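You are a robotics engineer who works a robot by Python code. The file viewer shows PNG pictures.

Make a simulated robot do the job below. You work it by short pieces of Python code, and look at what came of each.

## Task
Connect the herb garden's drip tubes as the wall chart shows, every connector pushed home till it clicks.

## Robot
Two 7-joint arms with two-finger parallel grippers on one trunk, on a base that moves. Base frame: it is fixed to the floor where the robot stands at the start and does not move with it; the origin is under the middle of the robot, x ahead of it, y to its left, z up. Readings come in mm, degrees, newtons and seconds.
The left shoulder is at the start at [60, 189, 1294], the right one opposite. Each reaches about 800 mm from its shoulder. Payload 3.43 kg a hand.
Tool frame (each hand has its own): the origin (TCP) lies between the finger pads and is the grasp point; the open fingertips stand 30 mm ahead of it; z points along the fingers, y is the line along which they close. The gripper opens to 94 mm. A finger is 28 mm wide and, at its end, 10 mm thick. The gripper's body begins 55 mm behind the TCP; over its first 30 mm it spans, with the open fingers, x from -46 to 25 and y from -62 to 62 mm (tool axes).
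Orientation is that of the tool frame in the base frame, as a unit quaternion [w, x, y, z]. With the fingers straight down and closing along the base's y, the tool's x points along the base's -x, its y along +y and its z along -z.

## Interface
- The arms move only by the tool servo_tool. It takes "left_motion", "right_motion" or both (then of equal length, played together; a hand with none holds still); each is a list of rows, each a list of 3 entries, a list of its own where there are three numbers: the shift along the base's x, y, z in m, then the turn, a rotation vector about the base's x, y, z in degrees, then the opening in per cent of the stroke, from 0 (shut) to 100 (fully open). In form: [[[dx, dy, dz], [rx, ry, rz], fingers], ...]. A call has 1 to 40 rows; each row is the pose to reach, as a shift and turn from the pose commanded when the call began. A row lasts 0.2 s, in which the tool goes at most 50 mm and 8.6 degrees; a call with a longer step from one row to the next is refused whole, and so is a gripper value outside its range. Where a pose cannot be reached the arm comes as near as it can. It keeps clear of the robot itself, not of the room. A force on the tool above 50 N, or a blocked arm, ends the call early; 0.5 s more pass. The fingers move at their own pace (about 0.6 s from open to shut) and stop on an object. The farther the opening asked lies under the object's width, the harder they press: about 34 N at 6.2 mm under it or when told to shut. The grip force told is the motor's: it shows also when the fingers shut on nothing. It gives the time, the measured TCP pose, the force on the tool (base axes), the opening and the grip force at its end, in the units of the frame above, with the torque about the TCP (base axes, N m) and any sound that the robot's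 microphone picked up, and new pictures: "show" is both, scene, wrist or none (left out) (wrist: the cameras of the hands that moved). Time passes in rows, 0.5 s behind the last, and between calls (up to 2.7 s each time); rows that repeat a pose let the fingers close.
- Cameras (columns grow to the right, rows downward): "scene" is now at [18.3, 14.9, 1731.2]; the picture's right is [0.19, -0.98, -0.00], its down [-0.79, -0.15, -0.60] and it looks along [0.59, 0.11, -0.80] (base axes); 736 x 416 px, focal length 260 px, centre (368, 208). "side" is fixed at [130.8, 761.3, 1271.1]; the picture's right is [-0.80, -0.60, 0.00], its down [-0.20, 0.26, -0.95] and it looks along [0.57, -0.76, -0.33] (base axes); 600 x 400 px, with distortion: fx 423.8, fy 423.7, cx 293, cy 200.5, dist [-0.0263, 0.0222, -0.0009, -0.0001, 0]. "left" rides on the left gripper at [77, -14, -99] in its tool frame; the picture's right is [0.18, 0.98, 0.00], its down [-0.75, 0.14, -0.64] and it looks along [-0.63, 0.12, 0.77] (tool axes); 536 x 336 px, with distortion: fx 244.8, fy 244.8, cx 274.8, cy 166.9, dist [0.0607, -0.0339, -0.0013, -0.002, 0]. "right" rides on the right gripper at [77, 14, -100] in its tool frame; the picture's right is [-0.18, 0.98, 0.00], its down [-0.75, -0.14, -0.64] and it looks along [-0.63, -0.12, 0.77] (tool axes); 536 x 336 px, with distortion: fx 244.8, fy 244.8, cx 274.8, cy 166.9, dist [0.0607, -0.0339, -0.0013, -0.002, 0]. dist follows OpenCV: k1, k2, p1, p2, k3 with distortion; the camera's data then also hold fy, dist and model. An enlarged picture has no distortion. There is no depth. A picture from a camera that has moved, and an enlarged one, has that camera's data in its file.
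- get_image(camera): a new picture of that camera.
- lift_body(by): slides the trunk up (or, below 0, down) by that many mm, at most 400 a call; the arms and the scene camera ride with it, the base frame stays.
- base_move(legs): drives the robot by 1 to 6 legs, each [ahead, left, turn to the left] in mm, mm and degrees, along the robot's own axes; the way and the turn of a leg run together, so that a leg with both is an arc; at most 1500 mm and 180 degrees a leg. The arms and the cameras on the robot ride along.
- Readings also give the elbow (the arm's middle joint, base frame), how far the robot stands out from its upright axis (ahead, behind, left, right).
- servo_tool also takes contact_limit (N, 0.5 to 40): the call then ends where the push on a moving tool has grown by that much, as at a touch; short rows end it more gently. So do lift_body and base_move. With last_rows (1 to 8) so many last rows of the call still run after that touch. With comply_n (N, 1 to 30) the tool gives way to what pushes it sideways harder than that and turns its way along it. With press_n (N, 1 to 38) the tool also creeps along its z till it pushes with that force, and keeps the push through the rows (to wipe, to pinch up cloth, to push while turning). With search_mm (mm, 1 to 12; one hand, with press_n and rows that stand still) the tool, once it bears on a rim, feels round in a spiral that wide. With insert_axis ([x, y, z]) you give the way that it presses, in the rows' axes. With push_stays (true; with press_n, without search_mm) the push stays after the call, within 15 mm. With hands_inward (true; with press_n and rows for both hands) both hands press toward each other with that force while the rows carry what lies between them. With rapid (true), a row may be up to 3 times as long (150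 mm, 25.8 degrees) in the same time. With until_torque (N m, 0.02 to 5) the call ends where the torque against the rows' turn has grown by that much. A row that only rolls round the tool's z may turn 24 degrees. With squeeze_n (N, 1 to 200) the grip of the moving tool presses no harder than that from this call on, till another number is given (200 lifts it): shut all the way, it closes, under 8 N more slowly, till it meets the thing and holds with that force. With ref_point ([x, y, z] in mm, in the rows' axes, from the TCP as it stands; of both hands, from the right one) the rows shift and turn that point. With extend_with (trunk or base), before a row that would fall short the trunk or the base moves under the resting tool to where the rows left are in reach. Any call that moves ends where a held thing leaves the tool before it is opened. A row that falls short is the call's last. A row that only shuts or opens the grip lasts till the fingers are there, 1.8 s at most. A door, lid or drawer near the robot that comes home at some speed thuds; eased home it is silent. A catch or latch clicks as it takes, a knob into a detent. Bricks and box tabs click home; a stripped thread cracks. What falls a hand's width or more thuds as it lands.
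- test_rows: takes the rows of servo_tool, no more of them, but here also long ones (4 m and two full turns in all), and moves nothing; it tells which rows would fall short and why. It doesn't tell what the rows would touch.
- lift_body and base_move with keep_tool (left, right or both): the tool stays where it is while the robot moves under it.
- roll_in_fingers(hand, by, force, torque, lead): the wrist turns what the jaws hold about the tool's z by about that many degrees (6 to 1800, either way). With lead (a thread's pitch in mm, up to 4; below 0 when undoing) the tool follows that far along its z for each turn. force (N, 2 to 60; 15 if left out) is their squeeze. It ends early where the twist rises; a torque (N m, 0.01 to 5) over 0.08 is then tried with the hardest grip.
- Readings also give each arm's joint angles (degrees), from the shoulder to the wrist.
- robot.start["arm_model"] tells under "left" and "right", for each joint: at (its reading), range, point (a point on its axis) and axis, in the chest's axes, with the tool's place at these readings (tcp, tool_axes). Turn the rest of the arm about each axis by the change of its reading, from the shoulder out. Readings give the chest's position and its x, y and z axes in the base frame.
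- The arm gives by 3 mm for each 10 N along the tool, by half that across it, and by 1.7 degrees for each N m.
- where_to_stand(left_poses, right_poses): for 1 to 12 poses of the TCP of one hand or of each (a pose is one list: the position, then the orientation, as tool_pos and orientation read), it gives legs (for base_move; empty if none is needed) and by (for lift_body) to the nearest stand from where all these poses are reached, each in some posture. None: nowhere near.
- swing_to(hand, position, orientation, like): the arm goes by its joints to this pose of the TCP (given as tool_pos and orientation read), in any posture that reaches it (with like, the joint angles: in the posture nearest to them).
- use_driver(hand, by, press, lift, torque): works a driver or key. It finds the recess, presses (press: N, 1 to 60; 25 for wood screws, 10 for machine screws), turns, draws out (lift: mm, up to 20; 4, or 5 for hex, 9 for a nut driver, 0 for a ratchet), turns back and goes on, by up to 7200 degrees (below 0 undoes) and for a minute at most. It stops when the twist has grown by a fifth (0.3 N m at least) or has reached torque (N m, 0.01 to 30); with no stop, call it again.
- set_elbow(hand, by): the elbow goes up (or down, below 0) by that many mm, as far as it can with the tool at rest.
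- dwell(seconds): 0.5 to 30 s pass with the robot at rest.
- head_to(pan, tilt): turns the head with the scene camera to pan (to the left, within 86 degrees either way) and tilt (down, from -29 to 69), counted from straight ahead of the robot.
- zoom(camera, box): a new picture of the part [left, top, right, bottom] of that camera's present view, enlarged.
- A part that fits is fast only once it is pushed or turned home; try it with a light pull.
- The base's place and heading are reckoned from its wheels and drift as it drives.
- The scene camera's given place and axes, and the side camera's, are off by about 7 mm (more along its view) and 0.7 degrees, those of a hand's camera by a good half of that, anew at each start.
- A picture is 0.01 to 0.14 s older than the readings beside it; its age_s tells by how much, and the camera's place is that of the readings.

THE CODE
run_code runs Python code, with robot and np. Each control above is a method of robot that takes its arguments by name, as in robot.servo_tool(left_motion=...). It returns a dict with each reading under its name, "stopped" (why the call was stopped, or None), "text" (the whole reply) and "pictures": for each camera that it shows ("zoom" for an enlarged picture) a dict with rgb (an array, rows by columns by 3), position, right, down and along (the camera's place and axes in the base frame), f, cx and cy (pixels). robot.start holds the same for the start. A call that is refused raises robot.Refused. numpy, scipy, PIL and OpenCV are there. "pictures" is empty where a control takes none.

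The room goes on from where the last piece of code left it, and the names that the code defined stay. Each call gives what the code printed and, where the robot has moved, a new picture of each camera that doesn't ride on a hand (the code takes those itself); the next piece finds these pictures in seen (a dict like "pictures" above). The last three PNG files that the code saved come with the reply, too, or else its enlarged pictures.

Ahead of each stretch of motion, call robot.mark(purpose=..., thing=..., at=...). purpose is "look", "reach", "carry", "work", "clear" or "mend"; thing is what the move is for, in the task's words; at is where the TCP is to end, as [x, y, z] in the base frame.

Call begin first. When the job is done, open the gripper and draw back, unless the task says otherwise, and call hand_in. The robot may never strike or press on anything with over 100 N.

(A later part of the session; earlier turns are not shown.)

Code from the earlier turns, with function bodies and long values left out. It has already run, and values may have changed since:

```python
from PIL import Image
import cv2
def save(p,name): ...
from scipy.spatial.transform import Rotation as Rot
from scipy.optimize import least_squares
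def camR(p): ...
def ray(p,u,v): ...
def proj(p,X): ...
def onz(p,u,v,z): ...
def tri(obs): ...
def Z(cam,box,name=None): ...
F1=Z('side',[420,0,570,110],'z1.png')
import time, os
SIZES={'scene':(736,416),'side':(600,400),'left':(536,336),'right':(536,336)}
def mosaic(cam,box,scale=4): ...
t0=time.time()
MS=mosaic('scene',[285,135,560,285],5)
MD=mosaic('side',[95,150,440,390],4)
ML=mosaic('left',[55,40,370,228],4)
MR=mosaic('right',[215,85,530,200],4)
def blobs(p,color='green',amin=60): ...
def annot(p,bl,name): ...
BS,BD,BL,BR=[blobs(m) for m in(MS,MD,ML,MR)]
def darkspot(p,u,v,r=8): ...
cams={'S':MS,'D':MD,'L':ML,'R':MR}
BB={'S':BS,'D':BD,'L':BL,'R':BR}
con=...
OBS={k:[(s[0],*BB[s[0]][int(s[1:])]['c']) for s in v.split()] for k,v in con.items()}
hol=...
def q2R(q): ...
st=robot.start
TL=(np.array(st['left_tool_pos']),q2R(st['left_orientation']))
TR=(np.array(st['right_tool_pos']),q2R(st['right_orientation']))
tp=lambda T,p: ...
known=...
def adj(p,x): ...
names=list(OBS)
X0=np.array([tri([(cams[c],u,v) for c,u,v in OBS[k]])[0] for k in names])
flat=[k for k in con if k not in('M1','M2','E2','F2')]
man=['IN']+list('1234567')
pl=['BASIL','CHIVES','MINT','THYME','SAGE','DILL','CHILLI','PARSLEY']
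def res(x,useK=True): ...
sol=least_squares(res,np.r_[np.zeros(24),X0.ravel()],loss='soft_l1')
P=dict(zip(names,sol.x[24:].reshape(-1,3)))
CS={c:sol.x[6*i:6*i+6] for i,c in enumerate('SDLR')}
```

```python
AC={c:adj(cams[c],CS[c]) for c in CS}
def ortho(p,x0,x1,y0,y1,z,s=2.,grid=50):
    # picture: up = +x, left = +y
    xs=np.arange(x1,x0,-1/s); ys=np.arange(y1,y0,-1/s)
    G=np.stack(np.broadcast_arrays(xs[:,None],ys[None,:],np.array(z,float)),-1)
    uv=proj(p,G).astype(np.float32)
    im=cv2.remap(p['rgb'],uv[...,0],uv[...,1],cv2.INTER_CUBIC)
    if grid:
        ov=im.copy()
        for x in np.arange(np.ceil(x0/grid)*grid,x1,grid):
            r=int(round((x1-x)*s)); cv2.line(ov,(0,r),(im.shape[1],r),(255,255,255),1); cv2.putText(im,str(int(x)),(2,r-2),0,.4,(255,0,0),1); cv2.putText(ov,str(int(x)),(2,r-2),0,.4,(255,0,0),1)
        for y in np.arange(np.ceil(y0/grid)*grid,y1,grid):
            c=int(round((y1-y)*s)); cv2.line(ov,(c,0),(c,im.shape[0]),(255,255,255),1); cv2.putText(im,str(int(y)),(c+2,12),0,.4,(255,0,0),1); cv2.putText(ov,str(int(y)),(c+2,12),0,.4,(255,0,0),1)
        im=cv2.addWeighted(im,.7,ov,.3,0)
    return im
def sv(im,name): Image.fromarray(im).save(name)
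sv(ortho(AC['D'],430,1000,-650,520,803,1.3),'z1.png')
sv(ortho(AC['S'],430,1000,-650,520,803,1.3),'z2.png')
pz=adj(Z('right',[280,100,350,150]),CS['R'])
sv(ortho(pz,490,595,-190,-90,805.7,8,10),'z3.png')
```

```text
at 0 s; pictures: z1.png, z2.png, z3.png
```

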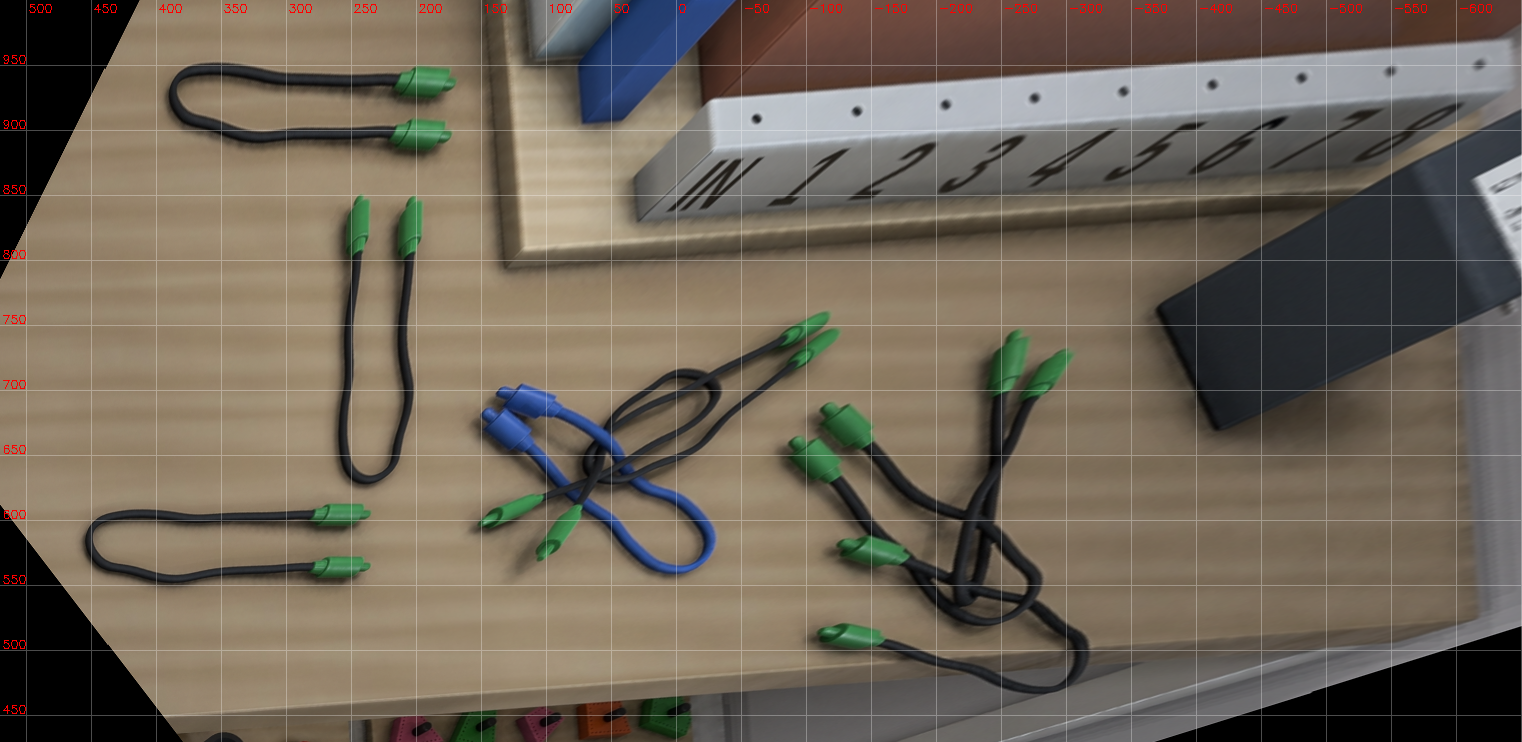

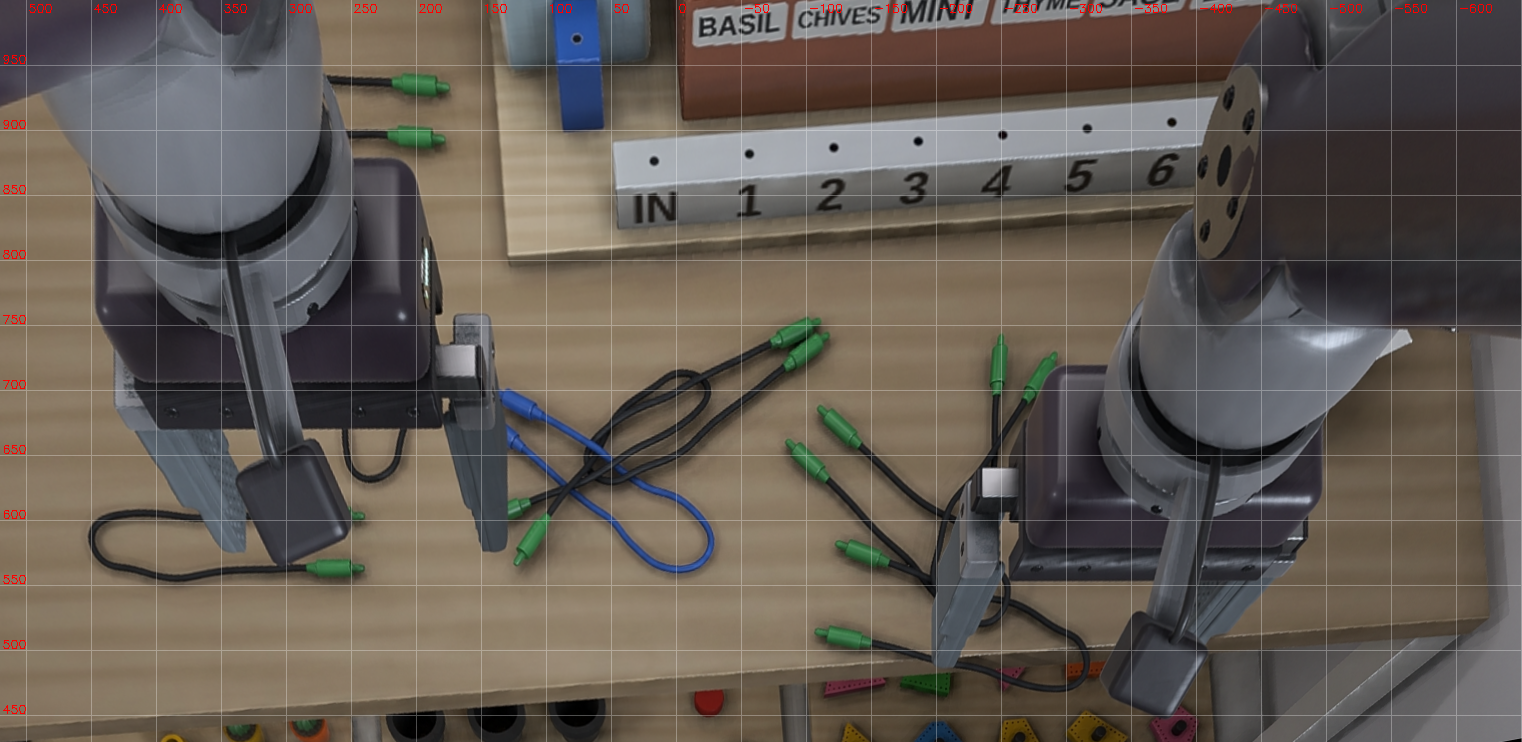

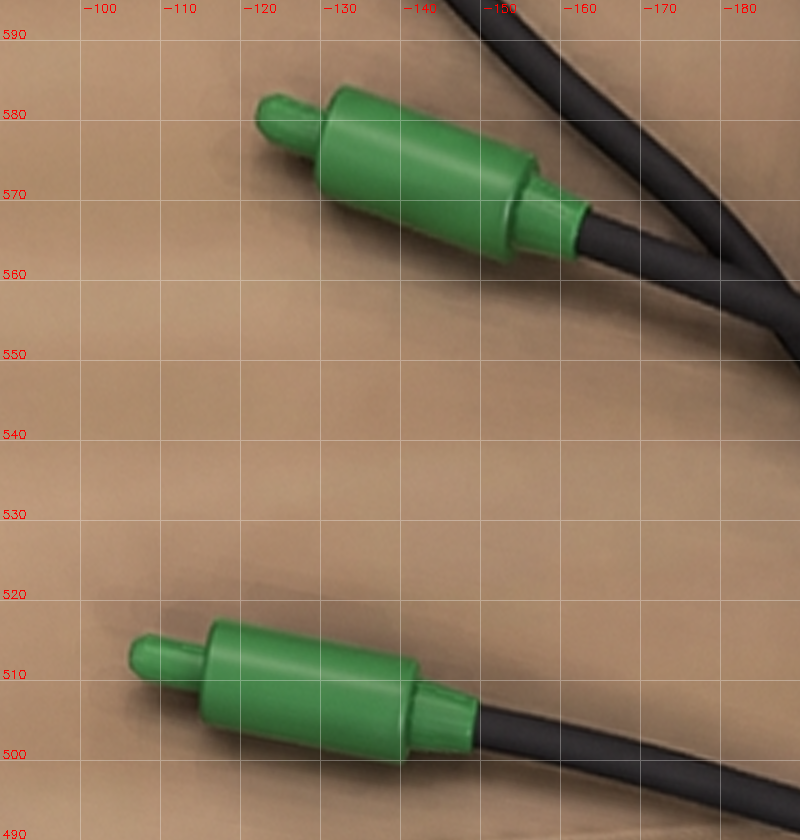

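```python
AM=robot.start['arm_model']
def rv(a,t): return Rot.from_rotvec(np.asarray(a,float)/np.linalg.norm(a)*np.radians(t)).as_matrix()
def rodr(a,t):
    K=np.array([[0,-a[2],a[1]],[a[2],0,-a[0]],[-a[1],a[0],0]]); return np.eye(3)+np.sin(t)*K+(1-np.cos(t))*K@K
for h in AM:
    m=AM[h]; m['A']=np.array(m['axis'],float); m['A']/=np.linalg.norm(m['A'],axis=1)[:,None]; m['Pt']=np.array(m['point'],float)
    U,_,V=np.linalg.svd(np.array(m['tool_axes'],float).T); m['R0']=U@V; m['lo'],m['hi']=np.array(m['range']).T
def fk(h,q,full=False):
    m=AM[h]; R=np.eye(3); t=np.zeros(3); pts=[]; axs=[]
    for i in range(7):
        pts.append(R@m['Pt'][i]+t); axs.append(R@m['A'][i])
        Ri=rodr(m['A'][i],np.radians(q[i]-m['at'][i])); ti=m['Pt'][i]-Ri@m['Pt'][i]
        t=R@ti+t; R=R@Ri
    p=R@np.array(m['tcp'])+t; Rt=R@m['R0']
    return (p,Rt,np.array(pts),np.array(axs)) if full else (p,Rt)
def R2q(R):
    x,y,z,w=Rot.from_matrix(R).as_quat(); return [float(w),float(x),float(y),float(z)]
def pose7(p,R): return [float(v) for v in p]+R2q(R)
def pickR(az,th,side):
    # az: azimuth of the nose; th: tilt toward the nose; side +1: camera on the nose side, -1: on the tube side
    a=np.array([np.cos(np.radians(az)),np.sin(np.radians(az)),0]); up=np.array([0,0,1.]); t=np.radians(th)
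    z=np.sin(t)*a-np.cos(t)*up; x=side*(np.cos(t)*a+np.sin(t)*up); return np.array([x,np.cross(z,x),z]).T
def insR(az,th,side):
    f=np.array([np.cos(np.radians(az)),np.sin(np.radians(az)),0]); up=np.array([0,0,1.]); t=np.radians(th)
    z=np.cos(t)*f-np.sin(t)*up; x=side*(-np.sin(t)*f-np.cos(t)*up); return np.array([x,np.cross(z,x),z]).T
for nm,c,az in(('A2',P['A2'],-92),('A1',P['A1'],-92),('B1',P['B1'],0),('C1',P['C1'],-90)):
    for side in(1,-1):
        R=pickR(az,12,side); p=c+[0,0,0]-R[:,2]*27
        r=robot.where_to_stand(left_poses=[pose7(p,R)]); print(nm,side,r['text'])
```

```text
A2 1 legs: [[225.0, 225.0, 0.0], [0.0, 0.0, -90.0]]
by: -200.0
A2 -1 legs: [[225.0, 225.0, 0.0], [0.0, 0.0, -90.0]]
by: -200.0
A1 1 legs: None
by: None
A1 -1 legs: None
by: None
B1 1 legs: [[150.0, 0.0, 0.0], [0.0, 0.0, -30.0]]
by: -200.0
B1 -1 legs: [[150.0, 75.0, 0.0], [0.0, 0.0, -30.0]]
by: -200.0
C1 1 legs: [[150.0, 75.0, 0.0]]
by: 0.0
C1 -1 legs: [[150.0, 75.0, 0.0]]
by: 0.0
at 0 s; pictures: scene, side
```

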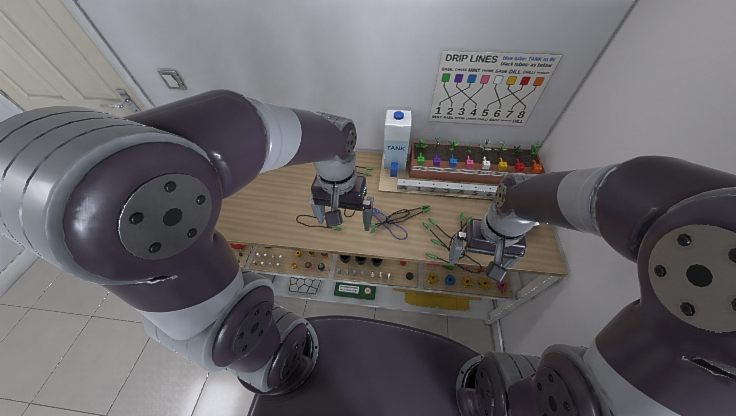

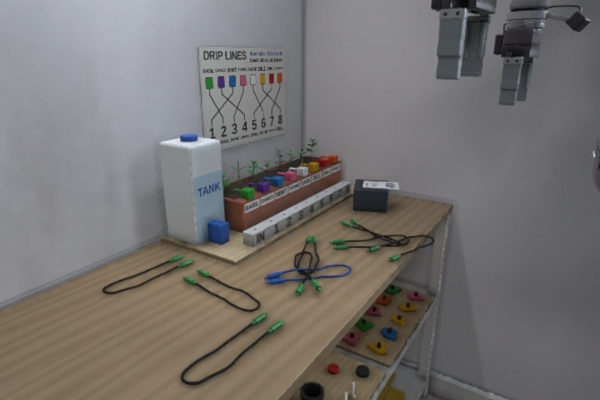

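```python
for y in(300,0,-250):
  for x in(850,900,950,1000,1050,1100):
    R=insR(0,12,1)
    r=robot.where_to_stand(left_poses=[pose7([x,y+189,1100],R)],right_poses=[pose7([x,y-189,1100],R)]); print(x,y,r['text'].replace('\n',' '))
```

```text
850 300 legs: [[150.0, 150.0, 0.0]] by: -100.0
900 300 legs: [[150.0, 300.0, 0.0]] by: -100.0
950 300 legs: [[150.0, 300.0, 0.0]] by: -100.0
1000 300 legs: None by: None
1050 300 legs: None by: None
1100 300 legs: None by: None
850 0 legs: [[150.0, 0.0, 0.0]] by: 0.0
900 0 legs: [[225.0, -75.0, 0.0]] by: 0.0
950 0 legs: [[225.0, -75.0, 0.0]] by: -100.0
1000 0 legs: [[225.0, -75.0, 0.0]] by: -100.0
1050 0 legs: None by: None
1100 0 legs: None by: None
850 -250 legs: [[150.0, -150.0, 0.0]] by: 0.0
900 -250 legs: [[225.0, -75.0, 0.0]] by: 0.0
950 -250 legs: [[225.0, -225.0, 0.0]] by: -100.0
1000 -250 legs: [[225.0, -225.0, 0.0]] by: -100.0
1050 -250 legs: None by: None
1100 -250 legs: None by: None
at 0 s; pictures: scene, side
```

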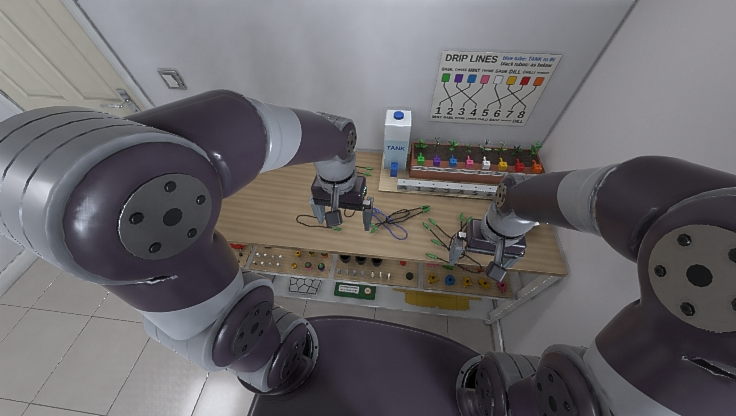

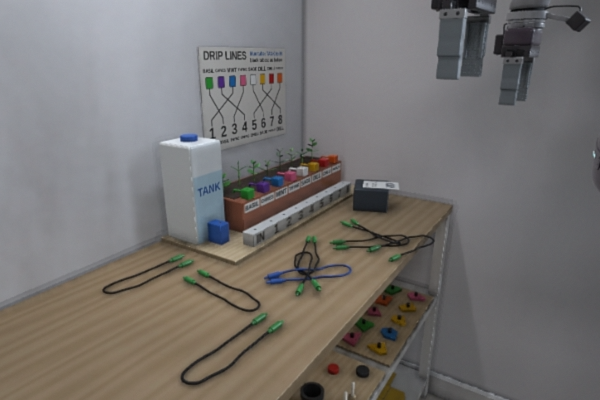

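```python
PD=adj(Z('side',[335,160,425,220],'z1.png'),CS['D'])
PL=adj(Z('left',[0,110,130,200],'z2.png'),CS['L'])
PS=adj(Z('right',[215,100,345,195],'z3.png'),CS['R'])
```

```text
at 0 s; pictures: z1.png, z2.png, z3.png
```

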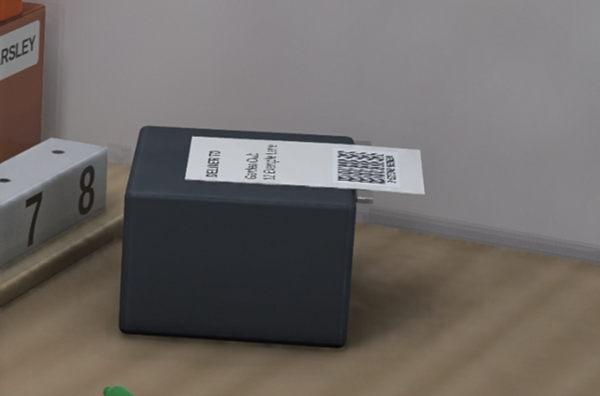

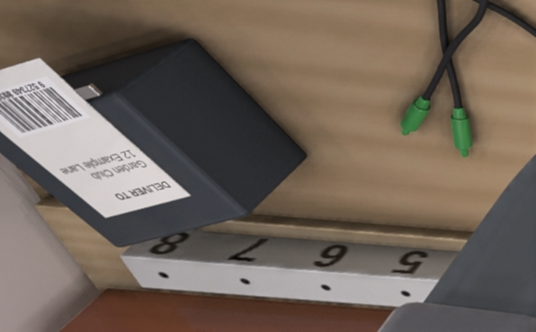

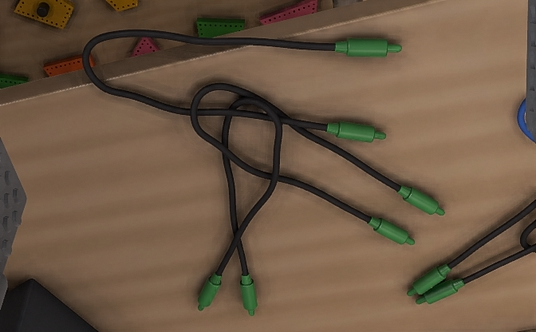

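```python
for n,a,b in(('bfl',(120,331),(307,155)),('bnl',(345,347),(192,38)),('tfl',(125,196),(245,216)),('tfr',(140,127),(118,246)),('label',(425,193),(40,58)),('8',(58,152),(163,274))):
    print(n,*tri([(PD,*a),(PL,*b)]))
print('tank top',tri([(AC['S'],641,33),(AC['D'],460,30)]),tri([(AC['S'],768,40),(AC['D'],573,10)]))
print('table corner',tri([(AC['S'],1547,783),(AC['D'],1486,257)]))
print('edge',[onz(AC['D'],*uv,799.2) for uv in((1486,257),(1200,590),(820,1020))])
print('wall',[onz(AC['D'],*uv,799.2) for uv in((1486,255),(1250,215),(0,540),(340,398))])
_=Z('side',[355,222,440,262],'z1.png')
_=Z('side',[262,232,362,298],'z2.png')
_=Z('right',[225,108,315,192],'z3.png')
```

```text
bfl [ 766.43 -373.19  801.29] [0.3, 0.3]
bnl [ 669.58 -419.67  801.61] [0.7, 0.7]
tfl [ 769.86 -376.71  869.87] [0.6, 0.6]
tfr [ 818.7  -479.02  871.97] [0.8, 0.8]
label [ 647.7  -450.16  875.87] [0.1, 0.1]
8 [ 871.91 -485.37  847.79] [0.1, 0.1]
tank top (array([ 932.18,  125.46, 1070.49]), [2.0, 2.0]) (array([ 945.97,   21.32, 1065.51]), [2.9, 2.9])
table corner (array([ 527.46, -623.53,  799.04]), [0.5, 0.5])
edge [array([ 528.  , -623.65,  799.2 ]), array([473.57,  19.39, 799.2 ]), array([446.12, 383.35, 799.2 ])]
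wall [array([ 529.68, -628.83,  799.2 ]), array([ 738.37, -609.07,  799.2 ]), array([1049.46,  390.64,  799.2 ]), array([1060.79,  149.55,  799.2 ])]
at 0 s; pictures: z1.png, z2.png, z3.png
```

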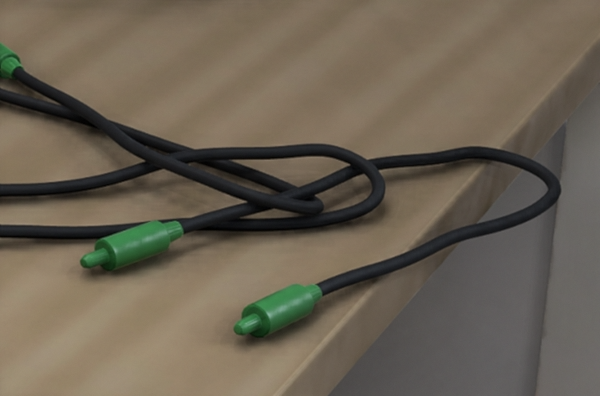

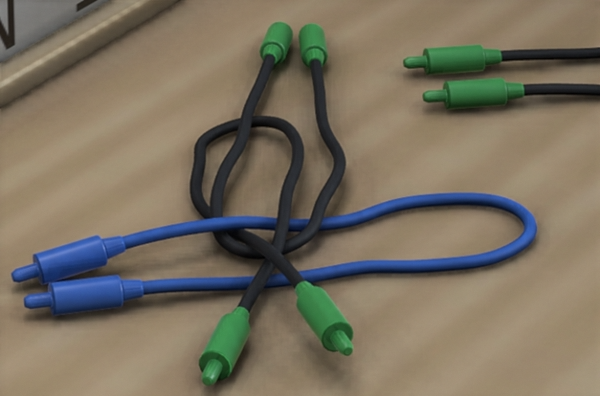

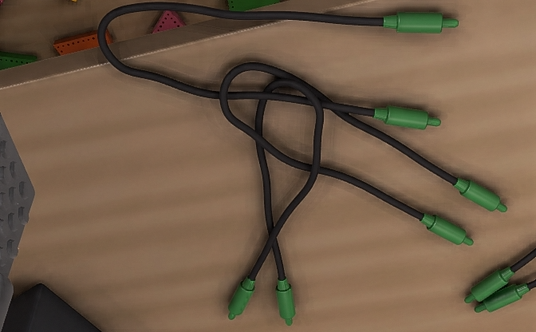

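```python
P['8']=np.array([872.3,-485.3,848.0])
def Rz(a): a=np.radians(a); return np.array([[np.cos(a),-np.sin(a),0],[np.sin(a),np.cos(a),0],[0,0,1.]])
def Ry(a): a=np.radians(a); return np.array([[np.cos(a),0,np.sin(a)],[0,1.,0],[-np.sin(a),0,np.cos(a)]])
def wrap(a): return (np.asarray(a)+180)%360-180
LO,HI=AM['left']['lo'],AM['left']['hi']
def ik_all(h,p,R,chest,phis=np.arange(60,200,3.)):
    # chest=(x,y,z,heading)
    s=1 if h=='left' else -1
    Rc=Rz(chest[3]); pc=Rc.T@(np.asarray(p,float)-chest[:3]); Rt=Rc.T@R
    W=pc-205*Rt[:,2]-np.array([59.2,188.8*s,.4])
    az=np.degrees(np.arctan2(W[1],W[0])); r=np.hypot(W[0],W[1]); out=[]
    Rp=Rz(az).T@Rt
    for ph in phis:
        a=np.radians(ph); er=r-270.5*np.sin(a)+34.6*np.cos(a); ez=W[2]-270.5*np.cos(a)-34.6*np.sin(a)
        d=np.hypot(er,ez); c=(d*d-158.8**2-162.5**2)/(2*158.8*162.5)
        if abs(c)>1: continue
        b=np.arccos(c); q2=np.degrees(np.arctan2(er,ez)-np.arctan2(162.5*np.sin(b),158.8+162.5*c)); q3=np.degrees(b)-12.3; q4=ph-q2-q3
        M=Ry(ph).T@Rp; t6=np.degrees(np.arccos(np.clip(M[2,2],-1,1))); t5=np.degrees(np.arctan2(M[1,2],M[0,2])); t7=np.degrees(np.arctan2(M[2,1],-M[2,0]))
        for (u5,u6,u7) in((t5,t6,t7),(t5+180,-t6,t7+180)):
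            q=np.array([s*az,q2,q3,q4,wrap(-s*u5),u6,wrap(-s*u7)]); out.append(q)
    return np.array(out).reshape(-1,7)
def margin(Q): return np.minimum(Q-LO,HI-Q).min(-1)
def best(h,p,R,chest):
    Q=ik_all(h,p,R,np.array(chest,float))
    if not len(Q): return -99,None
    m=margin(Q); i=m.argmax(); return m[i],Q[i]
ch0=np.array([0.4,-1.2,1293.3,0])
print(ik_all('left',TL[0],TL[1],ch0,[126.09]),ik_all('right',TR[0],TR[1],ch0,[139.16]))
TH=4.3; eu=np.array([np.cos(np.radians(TH)),np.sin(np.radians(TH)),0]); ev=np.array([-eu[1],eu[0],0]); UP=np.array([0,0,1.])
uv=lambda p:np.array([p@eu,p@ev,p[2]])
for k in ['TANK','IN','1','4','8','BASIL','PARSLEY','A1','A2','B1','C1','E1']: print(k,uv(P[k]))
print(uv(np.array([527.5,-623.5,799])),uv(np.array([446.1,383.4,799])))
def stand(u,v,z,hd=TH): c=u*eu+v*ev; return np.array([c[0],c[1],z,hd])
# grip geometry: connector front face centre in the tool frame
def gripgeo(th,side,h0=5.3,gap=2.0):
    t=np.radians(th); a=np.array([side*np.cos(t),0,np.sin(t)]); hh=np.array([side*np.sin(t),0,-np.cos(t)])
    Pm=np.array([-side*14.,0,30]); face=Pm+hh*h0+a*(28*np.cos(t)+gap)
    return a,face
for h in('left','right'):
  for v in(-100,-250):
    for z in(1150,1250):
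      ch=stand(225,v,z)
      for th,side in((15,-1),(35,-1)):
        a,face=gripgeo(th,side); row=[]
        for k in('TANK','IN','2','4','6','8','BASIL','MINT','SAGE','PARSLEY'):
            bb=[]
            for az in(-40,-20,0,20,40):
                R=insR(TH+az,th,side); m,q=best(h,P[k]-R@face,R,ch); bb.append('%d'%min(9,m//3) if m>=0 else '.')
            row.append(k+':'+''.join(bb))
        print(h,v,z,th,' '.join(row))
```

```text
[[ -12.32    0.32   -1.56  127.33   -0.14   53.93   12.4 ]
 [ -12.32    0.32   -1.56  127.33  179.86  -53.93 -167.6 ]] [[  -4.8    -2.51    8.64  133.03    0.     40.84    4.8 ]
 [  -4.8    -2.51    8.64  133.03 -180.    -40.84 -175.2 ]]
TANK [909.02   4.02 865.82]
IN [833.88 -45.8  847.92]
1 [ 833.79 -115.5   847.99]
4 [ 833.74 -301.68  847.97]
8 [ 833.46 -549.34  848.  ]
BASIL [ 908.93 -110.93  927.68]
PARSLEY [ 909.23 -608.56  927.41]
A1 [944.44 127.08 805.69]
A2 [904.96 133.42 805.65]
B1 [833.89 145.7  805.6 ]
C1 [619.62 216.79 805.68]
E1 [ 497.49 -166.9   805.64]
[ 479.27 -661.3   799.  ] [473.59 348.87 799.  ]
left -100 1150 15 TANK:84179 IN:4.169 2:3069. 4:049.. 6:0.... 8:..... BASIL:8.698 MINT:549.. SAGE:2.... PARSLEY:.....
left -100 1150 35 TANK:99799 IN:81699 2:83998 4:599.. 6:8.... 8:..... BASIL:97998 MINT:999.. SAGE:..... PARSLEY:.....
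left -100 1250 15 TANK:72065 IN:3.158 2:2.58. 4:.4... 6:..... 8:..... BASIL:6.49. MINT:438.. SAGE:..... PARSLEY:.....
left -100 1250 35 TANK:96399 IN:61589 2:7289. 4:399.. 6:..... 8:..... BASIL:9199. MINT:999.. SAGE:..... PARSLEY:.....
left -250 1150 15 TANK:97048 IN:72.16 2:40059 4:3.598 6:149.. 8:.9... BASIL:94079 MINT:8.699 SAGE:639.. PARSLEY:.....
left -250 1150 35 TANK:99599 IN:96.69 2:82499 4:91999 6:6997. 8:78... BASIL:99599 MINT:97999 SAGE:999.. PARSLEY:.....
left -250 1250 15 TANK:85.27 IN:62.25 2:30048 4:2.38. 6:037.. 8:..... BASIL:83.59 MINT:6.49. SAGE:429.. PARSLEY:.....
left -250 1250 35 TANK:99389 IN:96.68 2:72479 4:8079. 6:389.. 8:..... BASIL:99399 MINT:9299. SAGE:999.. PARSLEY:.....
right -100 1150 15 TANK:.5805 IN:895.3 2:85004 4:61.27 6:4.169 8:3.59. BASIL:99508 MINT:97.49 SAGE:83289 PARSLEY:6396.
right -100 1150 35 TANK:.8989 IN:99919 2:99428 4:96.69 6:81699 8:83999 BASIL:99979 MINT:99499 SAGE:99999 PARSLEY:9996.
right -100 1250 15 TANK:..804 IN:.83.2 2:84003 4:52.26 6:3.158 8:2.59. BASIL:.84.6 MINT:95.38 SAGE:72279 PARSLEY:529..
right -100 1250 35 TANK:..959 IN:.9708 2:97427 4:86.68 6:61589 8:7189. BASIL:79949 MINT:99199 SAGE:97799 PARSLEY:989..
right -250 1150 15 TANK:...63 IN:..940 2:.96.3 4:961.4 6:72.16 8:40058 BASIL:..936 MINT:99608 SAGE:97.49 PARSLEY:81599
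right -250 1150 35 TANK:....6 IN:..995 2:99938 4:99618 6:96.69 8:82499 BASIL:..999 MINT:99979 SAGE:99499 PARSLEY:98999
right -250 1250 15 TANK:..... IN:...40 2:.95.2 4:851.3 6:62.25 8:30048 BASIL:..924 MINT:.94.6 SAGE:95.38 PARSLEY:6.48.
right -250 1250 35 TANK:..... IN:..693 2:.9817 4:98516 6:86.68 8:72479 BASIL:..999 MINT:.9939 SAGE:99299 PARSLEY:93998
at 0 s; pictures: none, as the robot has not moved
```

```python
# camera mount errors in each camera's own axes
CAL={}
for c,n in zip('SDLR',('scene','side','left','right')):
    Rc=camR(cams[c]); CAL[n]=np.r_[Rc@CS[c][:3],Rc@CS[c][3:]]
ODO=np.zeros(4)   # dx,dy,dz,dheading: readings -> room
def o2w(p,odo=None):
    o=ODO if odo is None else odo; return Rz(o[3])@np.asarray(p,float)+o[:3]
def w2o(p): return Rz(ODO[3]).T@(np.asarray(p,float)-ODO[:3])
def W(p,cal=None,odo=None):
    n=p['cam']; x=CAL[n] if cal is None else cal; Rc=camR(p); U,_,V=np.linalg.svd(Rc); Rc=U@V
    q=adj(p,np.r_[Rc.T@x[:3],Rc.T@x[3:]])
    if n!='side':
        o=p.get('odo',ODO) if odo is None else odo
        q['position']=o2w(q['position'],o)
        for k in('right','down','along'): q[k]=Rz(o[3])@q[k]
    return q
_Z=Z
def Z(cam,box,name=None):
    p=_Z(cam,box,name); p['cam']=cam; return p
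_mos=mosaic
def mosaic(cam,box,scale=4):
    p=_mos(cam,box,scale); p['cam']=cam; return p
def IMG(cam):
    p=robot.get_image(camera=cam)['pictures'][cam]; p['cam']=cam; return p
def ZAT(cam,X,k=5,name=None,full=None):
    p=full or IMG(cam); c=proj(W(p),X); Wd,H=SIZES[cam]; w,h=Wd/k,H/k
    l=min(max(c[0]-w/2,0),Wd-w); t=min(max(c[1]-h/2,0),H-h)
    return Z(cam,[l,t,l+w,t+h],name)
ST=dict(robot.start)
def upd(r):
    for k,v in r.items():
        if k not in('pictures',): ST[k]=v
    return r
def tool(h): return o2w(ST[h+'_tool_pos']),Rz(ODO[3])@q2R(ST[h+'_orientation'])
def chest():
    c=o2w(ST['chest position']); ax=np.array(ST['chest axes'])[0]; return np.r_[c,np.degrees(np.arctan2(ax[1],ax[0]))+ODO[3]]
def joints(h): return np.array(ST[h+'_joint angles'])
# connector model: s along the axis from the body's front face
PROF=np.array([(9.6,0),(9.4,1.1),(8.8,2.0),(7.9,2.6),(6.8,2.8),(0,2.8),(0,6.1),(-.5,6.5),(-25.5,6.5),(-26,6.1),(-26,4.6),(-34,3.3)])
PARTS=[PROF[:6],PROF[6:10],PROF[10:]]
def perp(a):
    e=np.cross(a,[0,0,1.]) if abs(a[2])<.9 else np.cross(a,[1.,0,0]); e/=np.linalg.norm(e); return e,np.cross(a,e)
ANG=np.linspace(0,2*np.pi,48,endpoint=False)
def conpts(f,a):
    e1,e2=perp(a); ring=np.cos(ANG)[:,None]*e1+np.sin(ANG)[:,None]*e2
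    return [np.concatenate([f+a*s+ring*r for s,r in part]) for part in PARTS]
def hulls(p,f,a): return [cv2.convexHull(proj(p,X).astype(np.float32)) for X in conpts(f,a)]
def colormap(p,color):
    g=p['rgb'].astype(np.float32); g=cv2.GaussianBlur(g,(0,0),.7); s=g.sum(-1)+25
    return (g[...,1]-np.maximum(g[...,0],g[...,2]))/s if color=='green' else (g[...,2]-np.maximum(g[...,0],g[...,1]))/s
def edgepts(p,f,a,color,reach=3.,occ=None):
    cm=colormap(p,color); hs=hulls(p,f,a); m=np.zeros(cm.shape,np.uint8)
    for hh in hs: cv2.fillConvexPoly(m,np.round(hh).astype(np.int32),1)
    px=p['f']/((f-p['position'])@p['along'])
    if m.sum()<10: return np.zeros((0,2)),px
    th=max(.03,.42*np.percentile(cm[m>0],75))
    md=cv2.dilate(m,cv2.getStructuringElement(cv2.MORPH_ELLIPSE,(2*int(reach*px)+1,)*2))
    b=cv2.resize(cm,None,fx=2,fy=2,interpolation=cv2.INTER_LINEAR)>th
    cs,_=cv2.findContours(b.astype(np.uint8),cv2.RETR_EXTERNAL,cv2.CHAIN_APPROX_NONE)
    cs=[c[:,0] for c in cs if len(c)>30]
    if not cs: return np.zeros((0,2)),px
    E=(np.concatenate(cs)+.5)/2-.5; I=np.round(E).astype(int).clip(0,[cm.shape[1]-1,cm.shape[0]-1])
    keep=(md[I[:,1],I[:,0]]>0)&(I[:,0]>1)&(I[:,1]>1)&(I[:,0]<cm.shape[1]-2)&(I[:,1]<cm.shape[0]-2)
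    if occ is not None: keep&=occ[I[:,1],I[:,0]]==0
    E=E[keep]
    if len(E)>120: E=E[np.linspace(0,len(E)-1,120).astype(int)]
    return E,px
def sdist(hs,E): return np.array([max(cv2.pointPolygonTest(hh,(float(u),float(v)),True) for hh in hs) for u,v in E])
def azel(az,el): return np.array([np.cos(np.radians(el))*np.cos(np.radians(az)),np.cos(np.radians(el))*np.sin(np.radians(az)),np.sin(np.radians(el))])
def fitcon(views,f0,az0,color='green',zsig=.3,elsig=1.,reach=4.,z0=805.7,occs=None):
    x=np.r_[f0+azel(az0,0)*-13,az0,0.]
    g=lambda x:(x[:3]+13*azel(x[3],x[4]),azel(x[3],x[4]))
    for it,rc in enumerate((reach,2.5,1.5)):
        Es=[edgepts(p,*g(x),color,rc,None if occs is None else occs[i]) for i,p in enumerate(views)]
        def r(x):
            out=[[(x[2]-z0)/zsig*.5,x[4]/elsig*.5]]
            for p,(E,px) in zip(views,Es):
                if len(E): out.append(sdist(hulls(p,*g(x)),E)/px)
            return np.concatenate(out)
        x0=x.copy(); s=least_squares(lambda d:r(x0+d-100),np.full(5,100.),diff_step=5e-4,loss='soft_l1' if it==0 else 'cauchy',f_scale=.4,max_nfev=25); x=x0+s.x-100
    return dict(f=g(x)[0],a=g(x)[1],az=x[3],el=x[4],mid=x[:3],err=float(np.median(np.abs(s.fun))),n=[len(E) for E,_ in Es])
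def drawcon(p,f,a,im=None,col=(255,0,0)):
    im=p['rgb'].copy() if im is None else im
    for hh in hulls(p,f,a): cv2.polylines(im,[np.round(hh*8).astype(np.int32)],True,col,1,cv2.LINE_AA,3)
    return im
for m,n in((MS,'scene'),(MD,'side'),(ML,'left'),(MR,'right')): m['cam']=n; m['odo']=np.zeros(4)
def crop(p,X,r=60):
    c=proj(p,X); l,t=max(0,int(c[0]-r)),max(0,int(c[1]-r)); q=dict(p); q['rgb']=p['rgb'][t:t+2*r,l:l+2*r]; q['cx']=p['cx']-l; q['cy']=p['cy']-t; return q
CON={}
t0=time.time()
for k,az,vs in(('F2',-35,(ML,MR)),('F1',-2,(MS,MD,ML,MR)),('E1',80,(MS,MD,ML,MR)),('G1',50,(MS,MD,MR)),('G2',50,(MS,MD,MR)),('C1',-90,(MD,ML,MR))):
    CON[k]=fitcon([crop(W(m),P[k]) for m in vs],P[k]+13*azel(az,0),az,zsig=3,elsig=10); print(k,CON[k])
print(time.time()-t0)
im=MR['rgb'].copy()
for k in CON: drawcon(W(MR),CON[k]['f'],CON[k]['a'],im)
sv(im,'z1.png')
```

```text
F2 {'f': array([ 722.58, -287.67,  799.98]), 'a': array([ 0.84, -0.53, -0.12]), 'az': np.float64(-32.28546003994278), 'el': np.float64(-6.610912100794067), 'mid': array([ 711.67, -280.77,  801.48]), 'err': 0.5937758933588009, 'n': [120, 120]}
F1 {'f': array([ 730.27, -249.42,  805.7 ]), 'a': array([ 0.99, -0.11,  0.01]), 'az': np.float64(-6.3339667556005), 'el': np.float64(0.4643000500716141), 'mid': array([ 717.35, -247.99,  805.59]), 'err': 0.6305176201780811, 'n': [120, 120, 120, 120]}
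E1 {'f': array([ 511.42, -116.26,  805.67]), 'a': array([0.18, 0.98, 0.02]), 'az': np.float64(79.73540439376305), 'el': np.float64(1.4195925587818294), 'mid': array([ 509.1 , -129.05,  805.35]), 'err': 0.6153226894419654, 'n': [120, 120, 120, 120]}
G1 {'f': array([ 678.97, -115.78,  804.33]), 'a': array([ 0.71,  0.7 , -0.07]), 'az': np.float64(44.64064404434271), 'el': np.float64(-4.269348683655778), 'mid': array([ 669.74, -124.89,  805.3 ]), 'err': 0.6488255646134873, 'n': [120, 120, 120]}
G2 {'f': array([652.18, -91.28, 805.78]), 'a': array([ 0.71,  0.7 , -0.06]), 'az': np.float64(44.369432363869066), 'el': np.float64(-3.706245731792464), 'mid': array([ 642.91, -100.35,  806.62]), 'err': 0.6004378145194256, 'n': [120, 120, 120]}
C1 {'f': array([602.03, 249.63, 805.72]), 'a': array([-0.03, -1.  ,  0.01]), 'az': np.float64(-91.83526822650013), 'el': np.float64(0.7245782909579503), 'mid': array([602.44, 262.62, 805.56]), 'err': 0.6285703467923494, 'n': [120, 120, 120]}
10.440662145614624
at 0 s; pictures: z1.png
```

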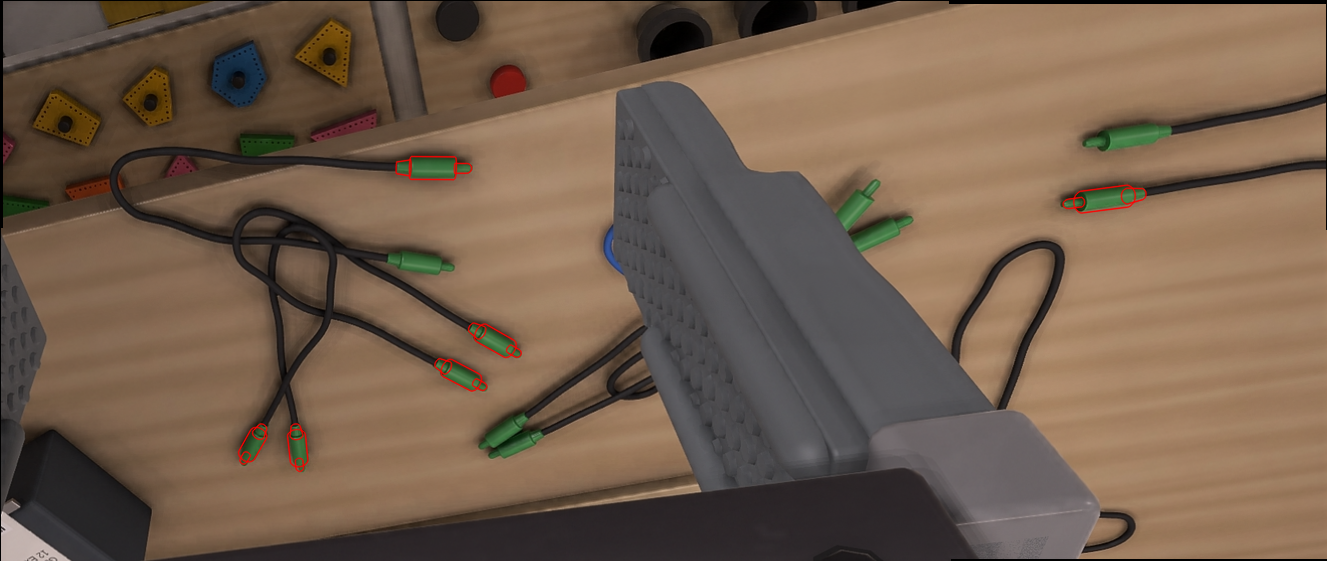

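```python
def fitcon(views,f0,az0,color='green',zsig=.3,elsig=1.,reach=4.,z0=805.7,occs=None):
    n=len(views); x=np.r_[f0+azel(az0,0)*-13,az0,0.,np.zeros(n)]
    g=lambda x:(x[:3]+13*azel(x[3],x[4]),azel(x[3],x[4]))
    for it,rc in enumerate((reach,2.5,1.5)):
        Es=[edgepts(p,*g(x),color,rc,None if occs is None else occs[i]) for i,p in enumerate(views)]
        def r(x):
            out=[[(x[2]-z0)/zsig*.5,x[4]/elsig*.5],x[5:]*1.5]
            for i,(p,(E,px)) in enumerate(zip(views,Es)):
                if len(E): out.append(sdist(hulls(p,*g(x)),E)/px-x[5+i])
            return np.concatenate(out)
        x0=x.copy(); s=least_squares(lambda d:r(x0+d-100),np.full(len(x),100.),diff_step=5e-4,loss='soft_l1' if it==0 else 'cauchy',f_scale=.4,max_nfev=20); x=x0+s.x-100
    return dict(f=g(x)[0],a=g(x)[1],az=round(float(x[3]),1),el=round(float(x[4]),1),mid=x[:3],err=round(float(np.median(np.abs(s.fun))),2),bias=x[5:],n=[len(E) for E,_ in Es])
for k,az,vs in(('F2',-35,(ML,MR)),('F1',-2,(MS,MD,ML,MR)),('E1',80,(MS,MD,ML,MR))):
    CON[k]=fitcon([crop(W(m),P[k]) for m in vs],P[k]+13*azel(az,0),az,zsig=3,elsig=10); print(k,CON[k])
ch=stand(222,-170,1190)
for th in(40,):
    a,face=gripgeo(th,-1,6,1.5); print(a,face)
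    R=pickR(-33,th,-1); p=np.array([719,-286,805.7])-R@face
    Q=ik_all('right',p,R,ch); print('pick',p); print(Q[margin(Q)>3][::3])
    for az in(-60,-50,-40,-20,0):
        R=insR(TH+az,th,-1); p=P['8']-R@face
        Q=ik_all('right',p,R,ch); print('ins',az,p); print(Q[margin(Q)>3][::3])
```

```text
F2 {'f': array([ 719.45, -286.01,  804.87]), 'a': array([ 0.84, -0.54,  0.01]), 'az': -32.9, 'el': 0.7, 'mid': array([ 708.54, -278.95,  804.7 ]), 'err': 0.17, 'bias': array([1.1 , 1.18]), 'n': [120, 120]}
F1 {'f': array([ 728.9 , -247.64,  807.88]), 'a': array([ 0.99, -0.06,  0.09]), 'az': -3.3, 'el': 5.3, 'mid': array([ 715.98, -246.89,  806.67]), 'err': 0.19, 'bias': array([0.87, 0.9 , 1.04, 1.19]), 'n': [120, 120, 120, 120]}
E1 {'f': array([ 511.51, -115.93,  805.36]), 'a': array([ 0.22,  0.97, -0.03]), 'az': 77.1, 'el': -1.8, 'mid': array([ 508.61, -128.59,  805.76]), 'err': 0.2, 'bias': array([0.52, 0.77, 0.67, 0.83]), 'n': [120, 120, 120, 120]}
[-0.77  0.    0.64] [-7.44  0.   40.16]
pick [ 692.57 -268.84  831.68]
[[ -22.64   26.38   85.64   52.98 -101.45   34.59  156.76]
 [ -22.64   29.47   78.75   59.78   74.37  -35.29  -18.15]
 [ -22.64   37.07   63.44   73.49   66.65  -37.3    -8.59]
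 [ -22.64   53.23   33.25   96.52   56.98  -41.57    3.91]]
ins -60 [ 857.66 -463.84  879.51]
[[  3.98  53.16  71.65   7.19 -73.25  41.56 -68.27]
 [  3.98  52.39  67.54  15.07 103.44 -40.78 116.13]
 [  3.98  53.06  56.63  31.3  -83.55  39.74 -54.72]
 [  3.98  54.62  49.6   39.78  92.84 -39.5  129.97]
 [  3.98  61.02  30.6   58.38 -94.44  39.58 -40.6 ]
 [  3.98  67.25  15.83  69.92  81.97 -39.91 144.07]]
ins -50 [ 854.15 -466.71  879.51]
[[   6.61   46.22   80.24    8.54  -83.4    31.99  -66.48]
 [   6.61   45.59   75.87   16.54   91.79  -31.77  119.18]
 [   6.61   46.5    64.8    32.7   -97.85   32.09  -49.47]
 [   6.61   48.09   57.97   40.94   77.49  -32.62  136.04]
 [   6.61   53.96   40.64   58.4  -111.2    34.37  -33.54]
 [   6.61   58.83   28.9    68.28   64.85  -35.55  151.27]]
ins -40 [ 851.2  -470.14  879.51]
[[  10.03   40.81   85.26   11.94  -99.36   22.82  -59.53]
 [  10.03   40.48   80.53   19.99   73.79  -23.48  127.92]
 [  10.03   41.99   68.97   36.03 -118.35   25.77  -38.73]
 [  10.03   43.84   62.03   44.13   56.49  -27.32  147.03]
 [  10.03   49.99   44.96   61.05 -132.02   31.    -23.23]
 [  10.03   54.72   33.87   70.41   44.51  -33.08  160.85]]
ins -20 [ 847.29 -478.27  879.51]
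[]
ins 0 [ 846.39 -487.25  879.51]
[[  27.3    40.1    86.65   11.25  102.17   21.06   58.63]
 [  27.3    39.71   81.97   19.32  -70.48  -21.88 -129.26]
 [  27.3    41.09   70.57   35.34  122.16   24.52   37.01]
 [  27.3    42.87   63.74   43.39  -52.64  -26.23 -148.75]
 [  27.3    48.8    47.08   60.13  135.74   30.22   21.75]
 [  27.3    53.31   36.43   69.27  -40.92  -32.43 -162.15]
 [  27.3    72.81   -4.42   96.61  144.43   37.15   11.33]]
at 0 s; pictures: none, as the robot has not moved
```

```python
robot.mark(purpose='reach',thing='drip tubes on the table',at=[535,-300,1120])
r=upd(robot.base_move(legs=[[227,-161,4.1]])); print(r['text'])
r=upd(robot.lift_body(by=-100)); print(r['text'])
```

```text
clock: 2.4
left_tool_pos: [546.7, 8.4, 1275.2]
left_orientation: [-0.001, -0.039, 0.999, 0.0]
left_ft_force: [-0.4, 0.3, -0.1]
left_moment: [0.0, 0.01, -0.01]
left_width: 93.9
left_finger_force: 0.0
left_joint angles: [-12.4, 2.1, -5.2, 129.3, 0.0, 53.9, 12.3]
left_elbow: [305.7, 41.2, 1614.7]
right_tool_pos: [551.2, -292.0, 1217.8]
right_orientation: [-0.002, -0.04, 0.999, 0.0]
right_ft_force: [0.8, 0.3, -0.1]
right_moment: [0.03, 0.0, -0.03]
right_width: 94.1
right_finger_force: 0.1
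right_joint angles: [-4.7, -3.5, 10.3, 132.3, 0.0, 40.9, 4.7]
right_elbow: [348.6, -324.5, 1606.0]
trunk travel left (down, up): [-866.0, 124.0]
robot x, y, heading: [232.4, -148.2, 4.4]
stands out: [373.0, 259.0, 267.0, 266.0]
chest position: [233.0, -147.1, 1293.5]
chest axes: [[0.997, 0.0778, -0.0016], [-0.0778, 0.997, 0.0008], [0.0016, -0.0006, 1.0]]
head pan, tilt: [11.0, 53.3]
clock: 4.2
left_tool_pos: [544.6, 8.8, 1175.0]
left_orientation: [0.0, -0.039, 0.999, 0.0]
left_ft_force: [0.0, -0.8, -0.2]
left_moment: [-0.02, -0.02, 0.02]
left_width: 93.9
left_finger_force: 0.0
left_joint angles: [-12.4, 1.8, -4.6, 129.2, 0.0, 53.7, 12.4]
left_elbow: [306.1, 45.1, 1514.8]
right_tool_pos: [548.8, -290.7, 1119.5]
right_orientation: [0.001, -0.04, 0.999, 0.0]
right_ft_force: [0.3, -0.6, -0.1]
right_moment: [0.01, 0.0, 0.03]
right_width: 94.1
right_finger_force: 0.1
right_joint angles: [-4.7, -2.8, 9.2, 133.1, 0.0, 40.6, 4.7]
right_elbow: [350.7, -323.6, 1509.1]
trunk travel left (down, up): [-766.0, 224.0]
robot x, y, heading: [232.2, -148.2, 4.4]
stands out: [371.0, 259.0, 267.0, 266.0]
chest position: [231.8, -146.9, 1194.9]
chest axes: [[0.997, 0.0778, -0.0004], [-0.0778, 0.997, 0.0001], [0.0004, -0.0001, 1.0]]
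head pan, tilt: [11.0, 53.3]
at 4 s; pictures: scene, side
```

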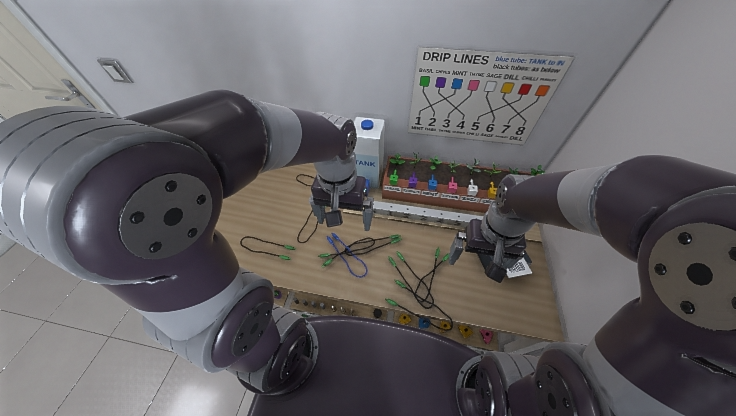

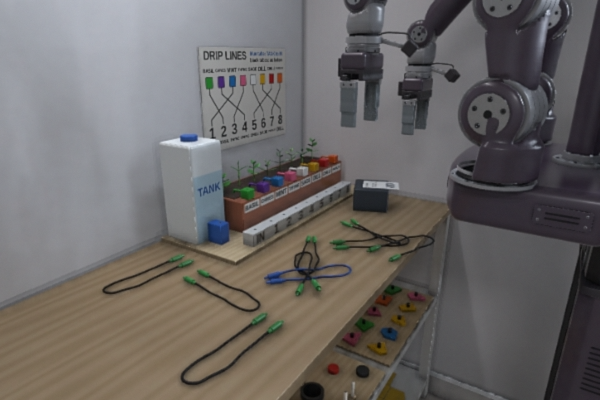

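```python
MS2=mosaic('scene',[235,160,545,325],5)
ML2=mosaic('left',[20,20,470,225],3.5)
MR2=mosaic('right',[150,20,530,215],3.5)
def overlay(p,keys=None):
    im=p['rgb'].copy(); w=W(p)
    for k in keys or P:
        c=proj(w,P[k])
        if np.all(np.abs(c)<5000): cv2.drawMarker(im,(int(c[0]),int(c[1])),(255,0,0),0,7,1); cv2.putText(im,k,(int(c[0])+8,int(c[1])-8),0,.45,(255,0,0),1)
    return im
sv(overlay(MS2),'z1.png');sv(overlay(ML2),'z2.png');sv(overlay(MR2),'z3.png')
TL2=(np.array(ST['left_tool_pos']),q2R(ST['left_orientation'])); TR2=(np.array(ST['right_tool_pos']),q2R(ST['right_orientation']))
```

```text
at 4 s; pictures: z1.png, z2.png, z3.png
```

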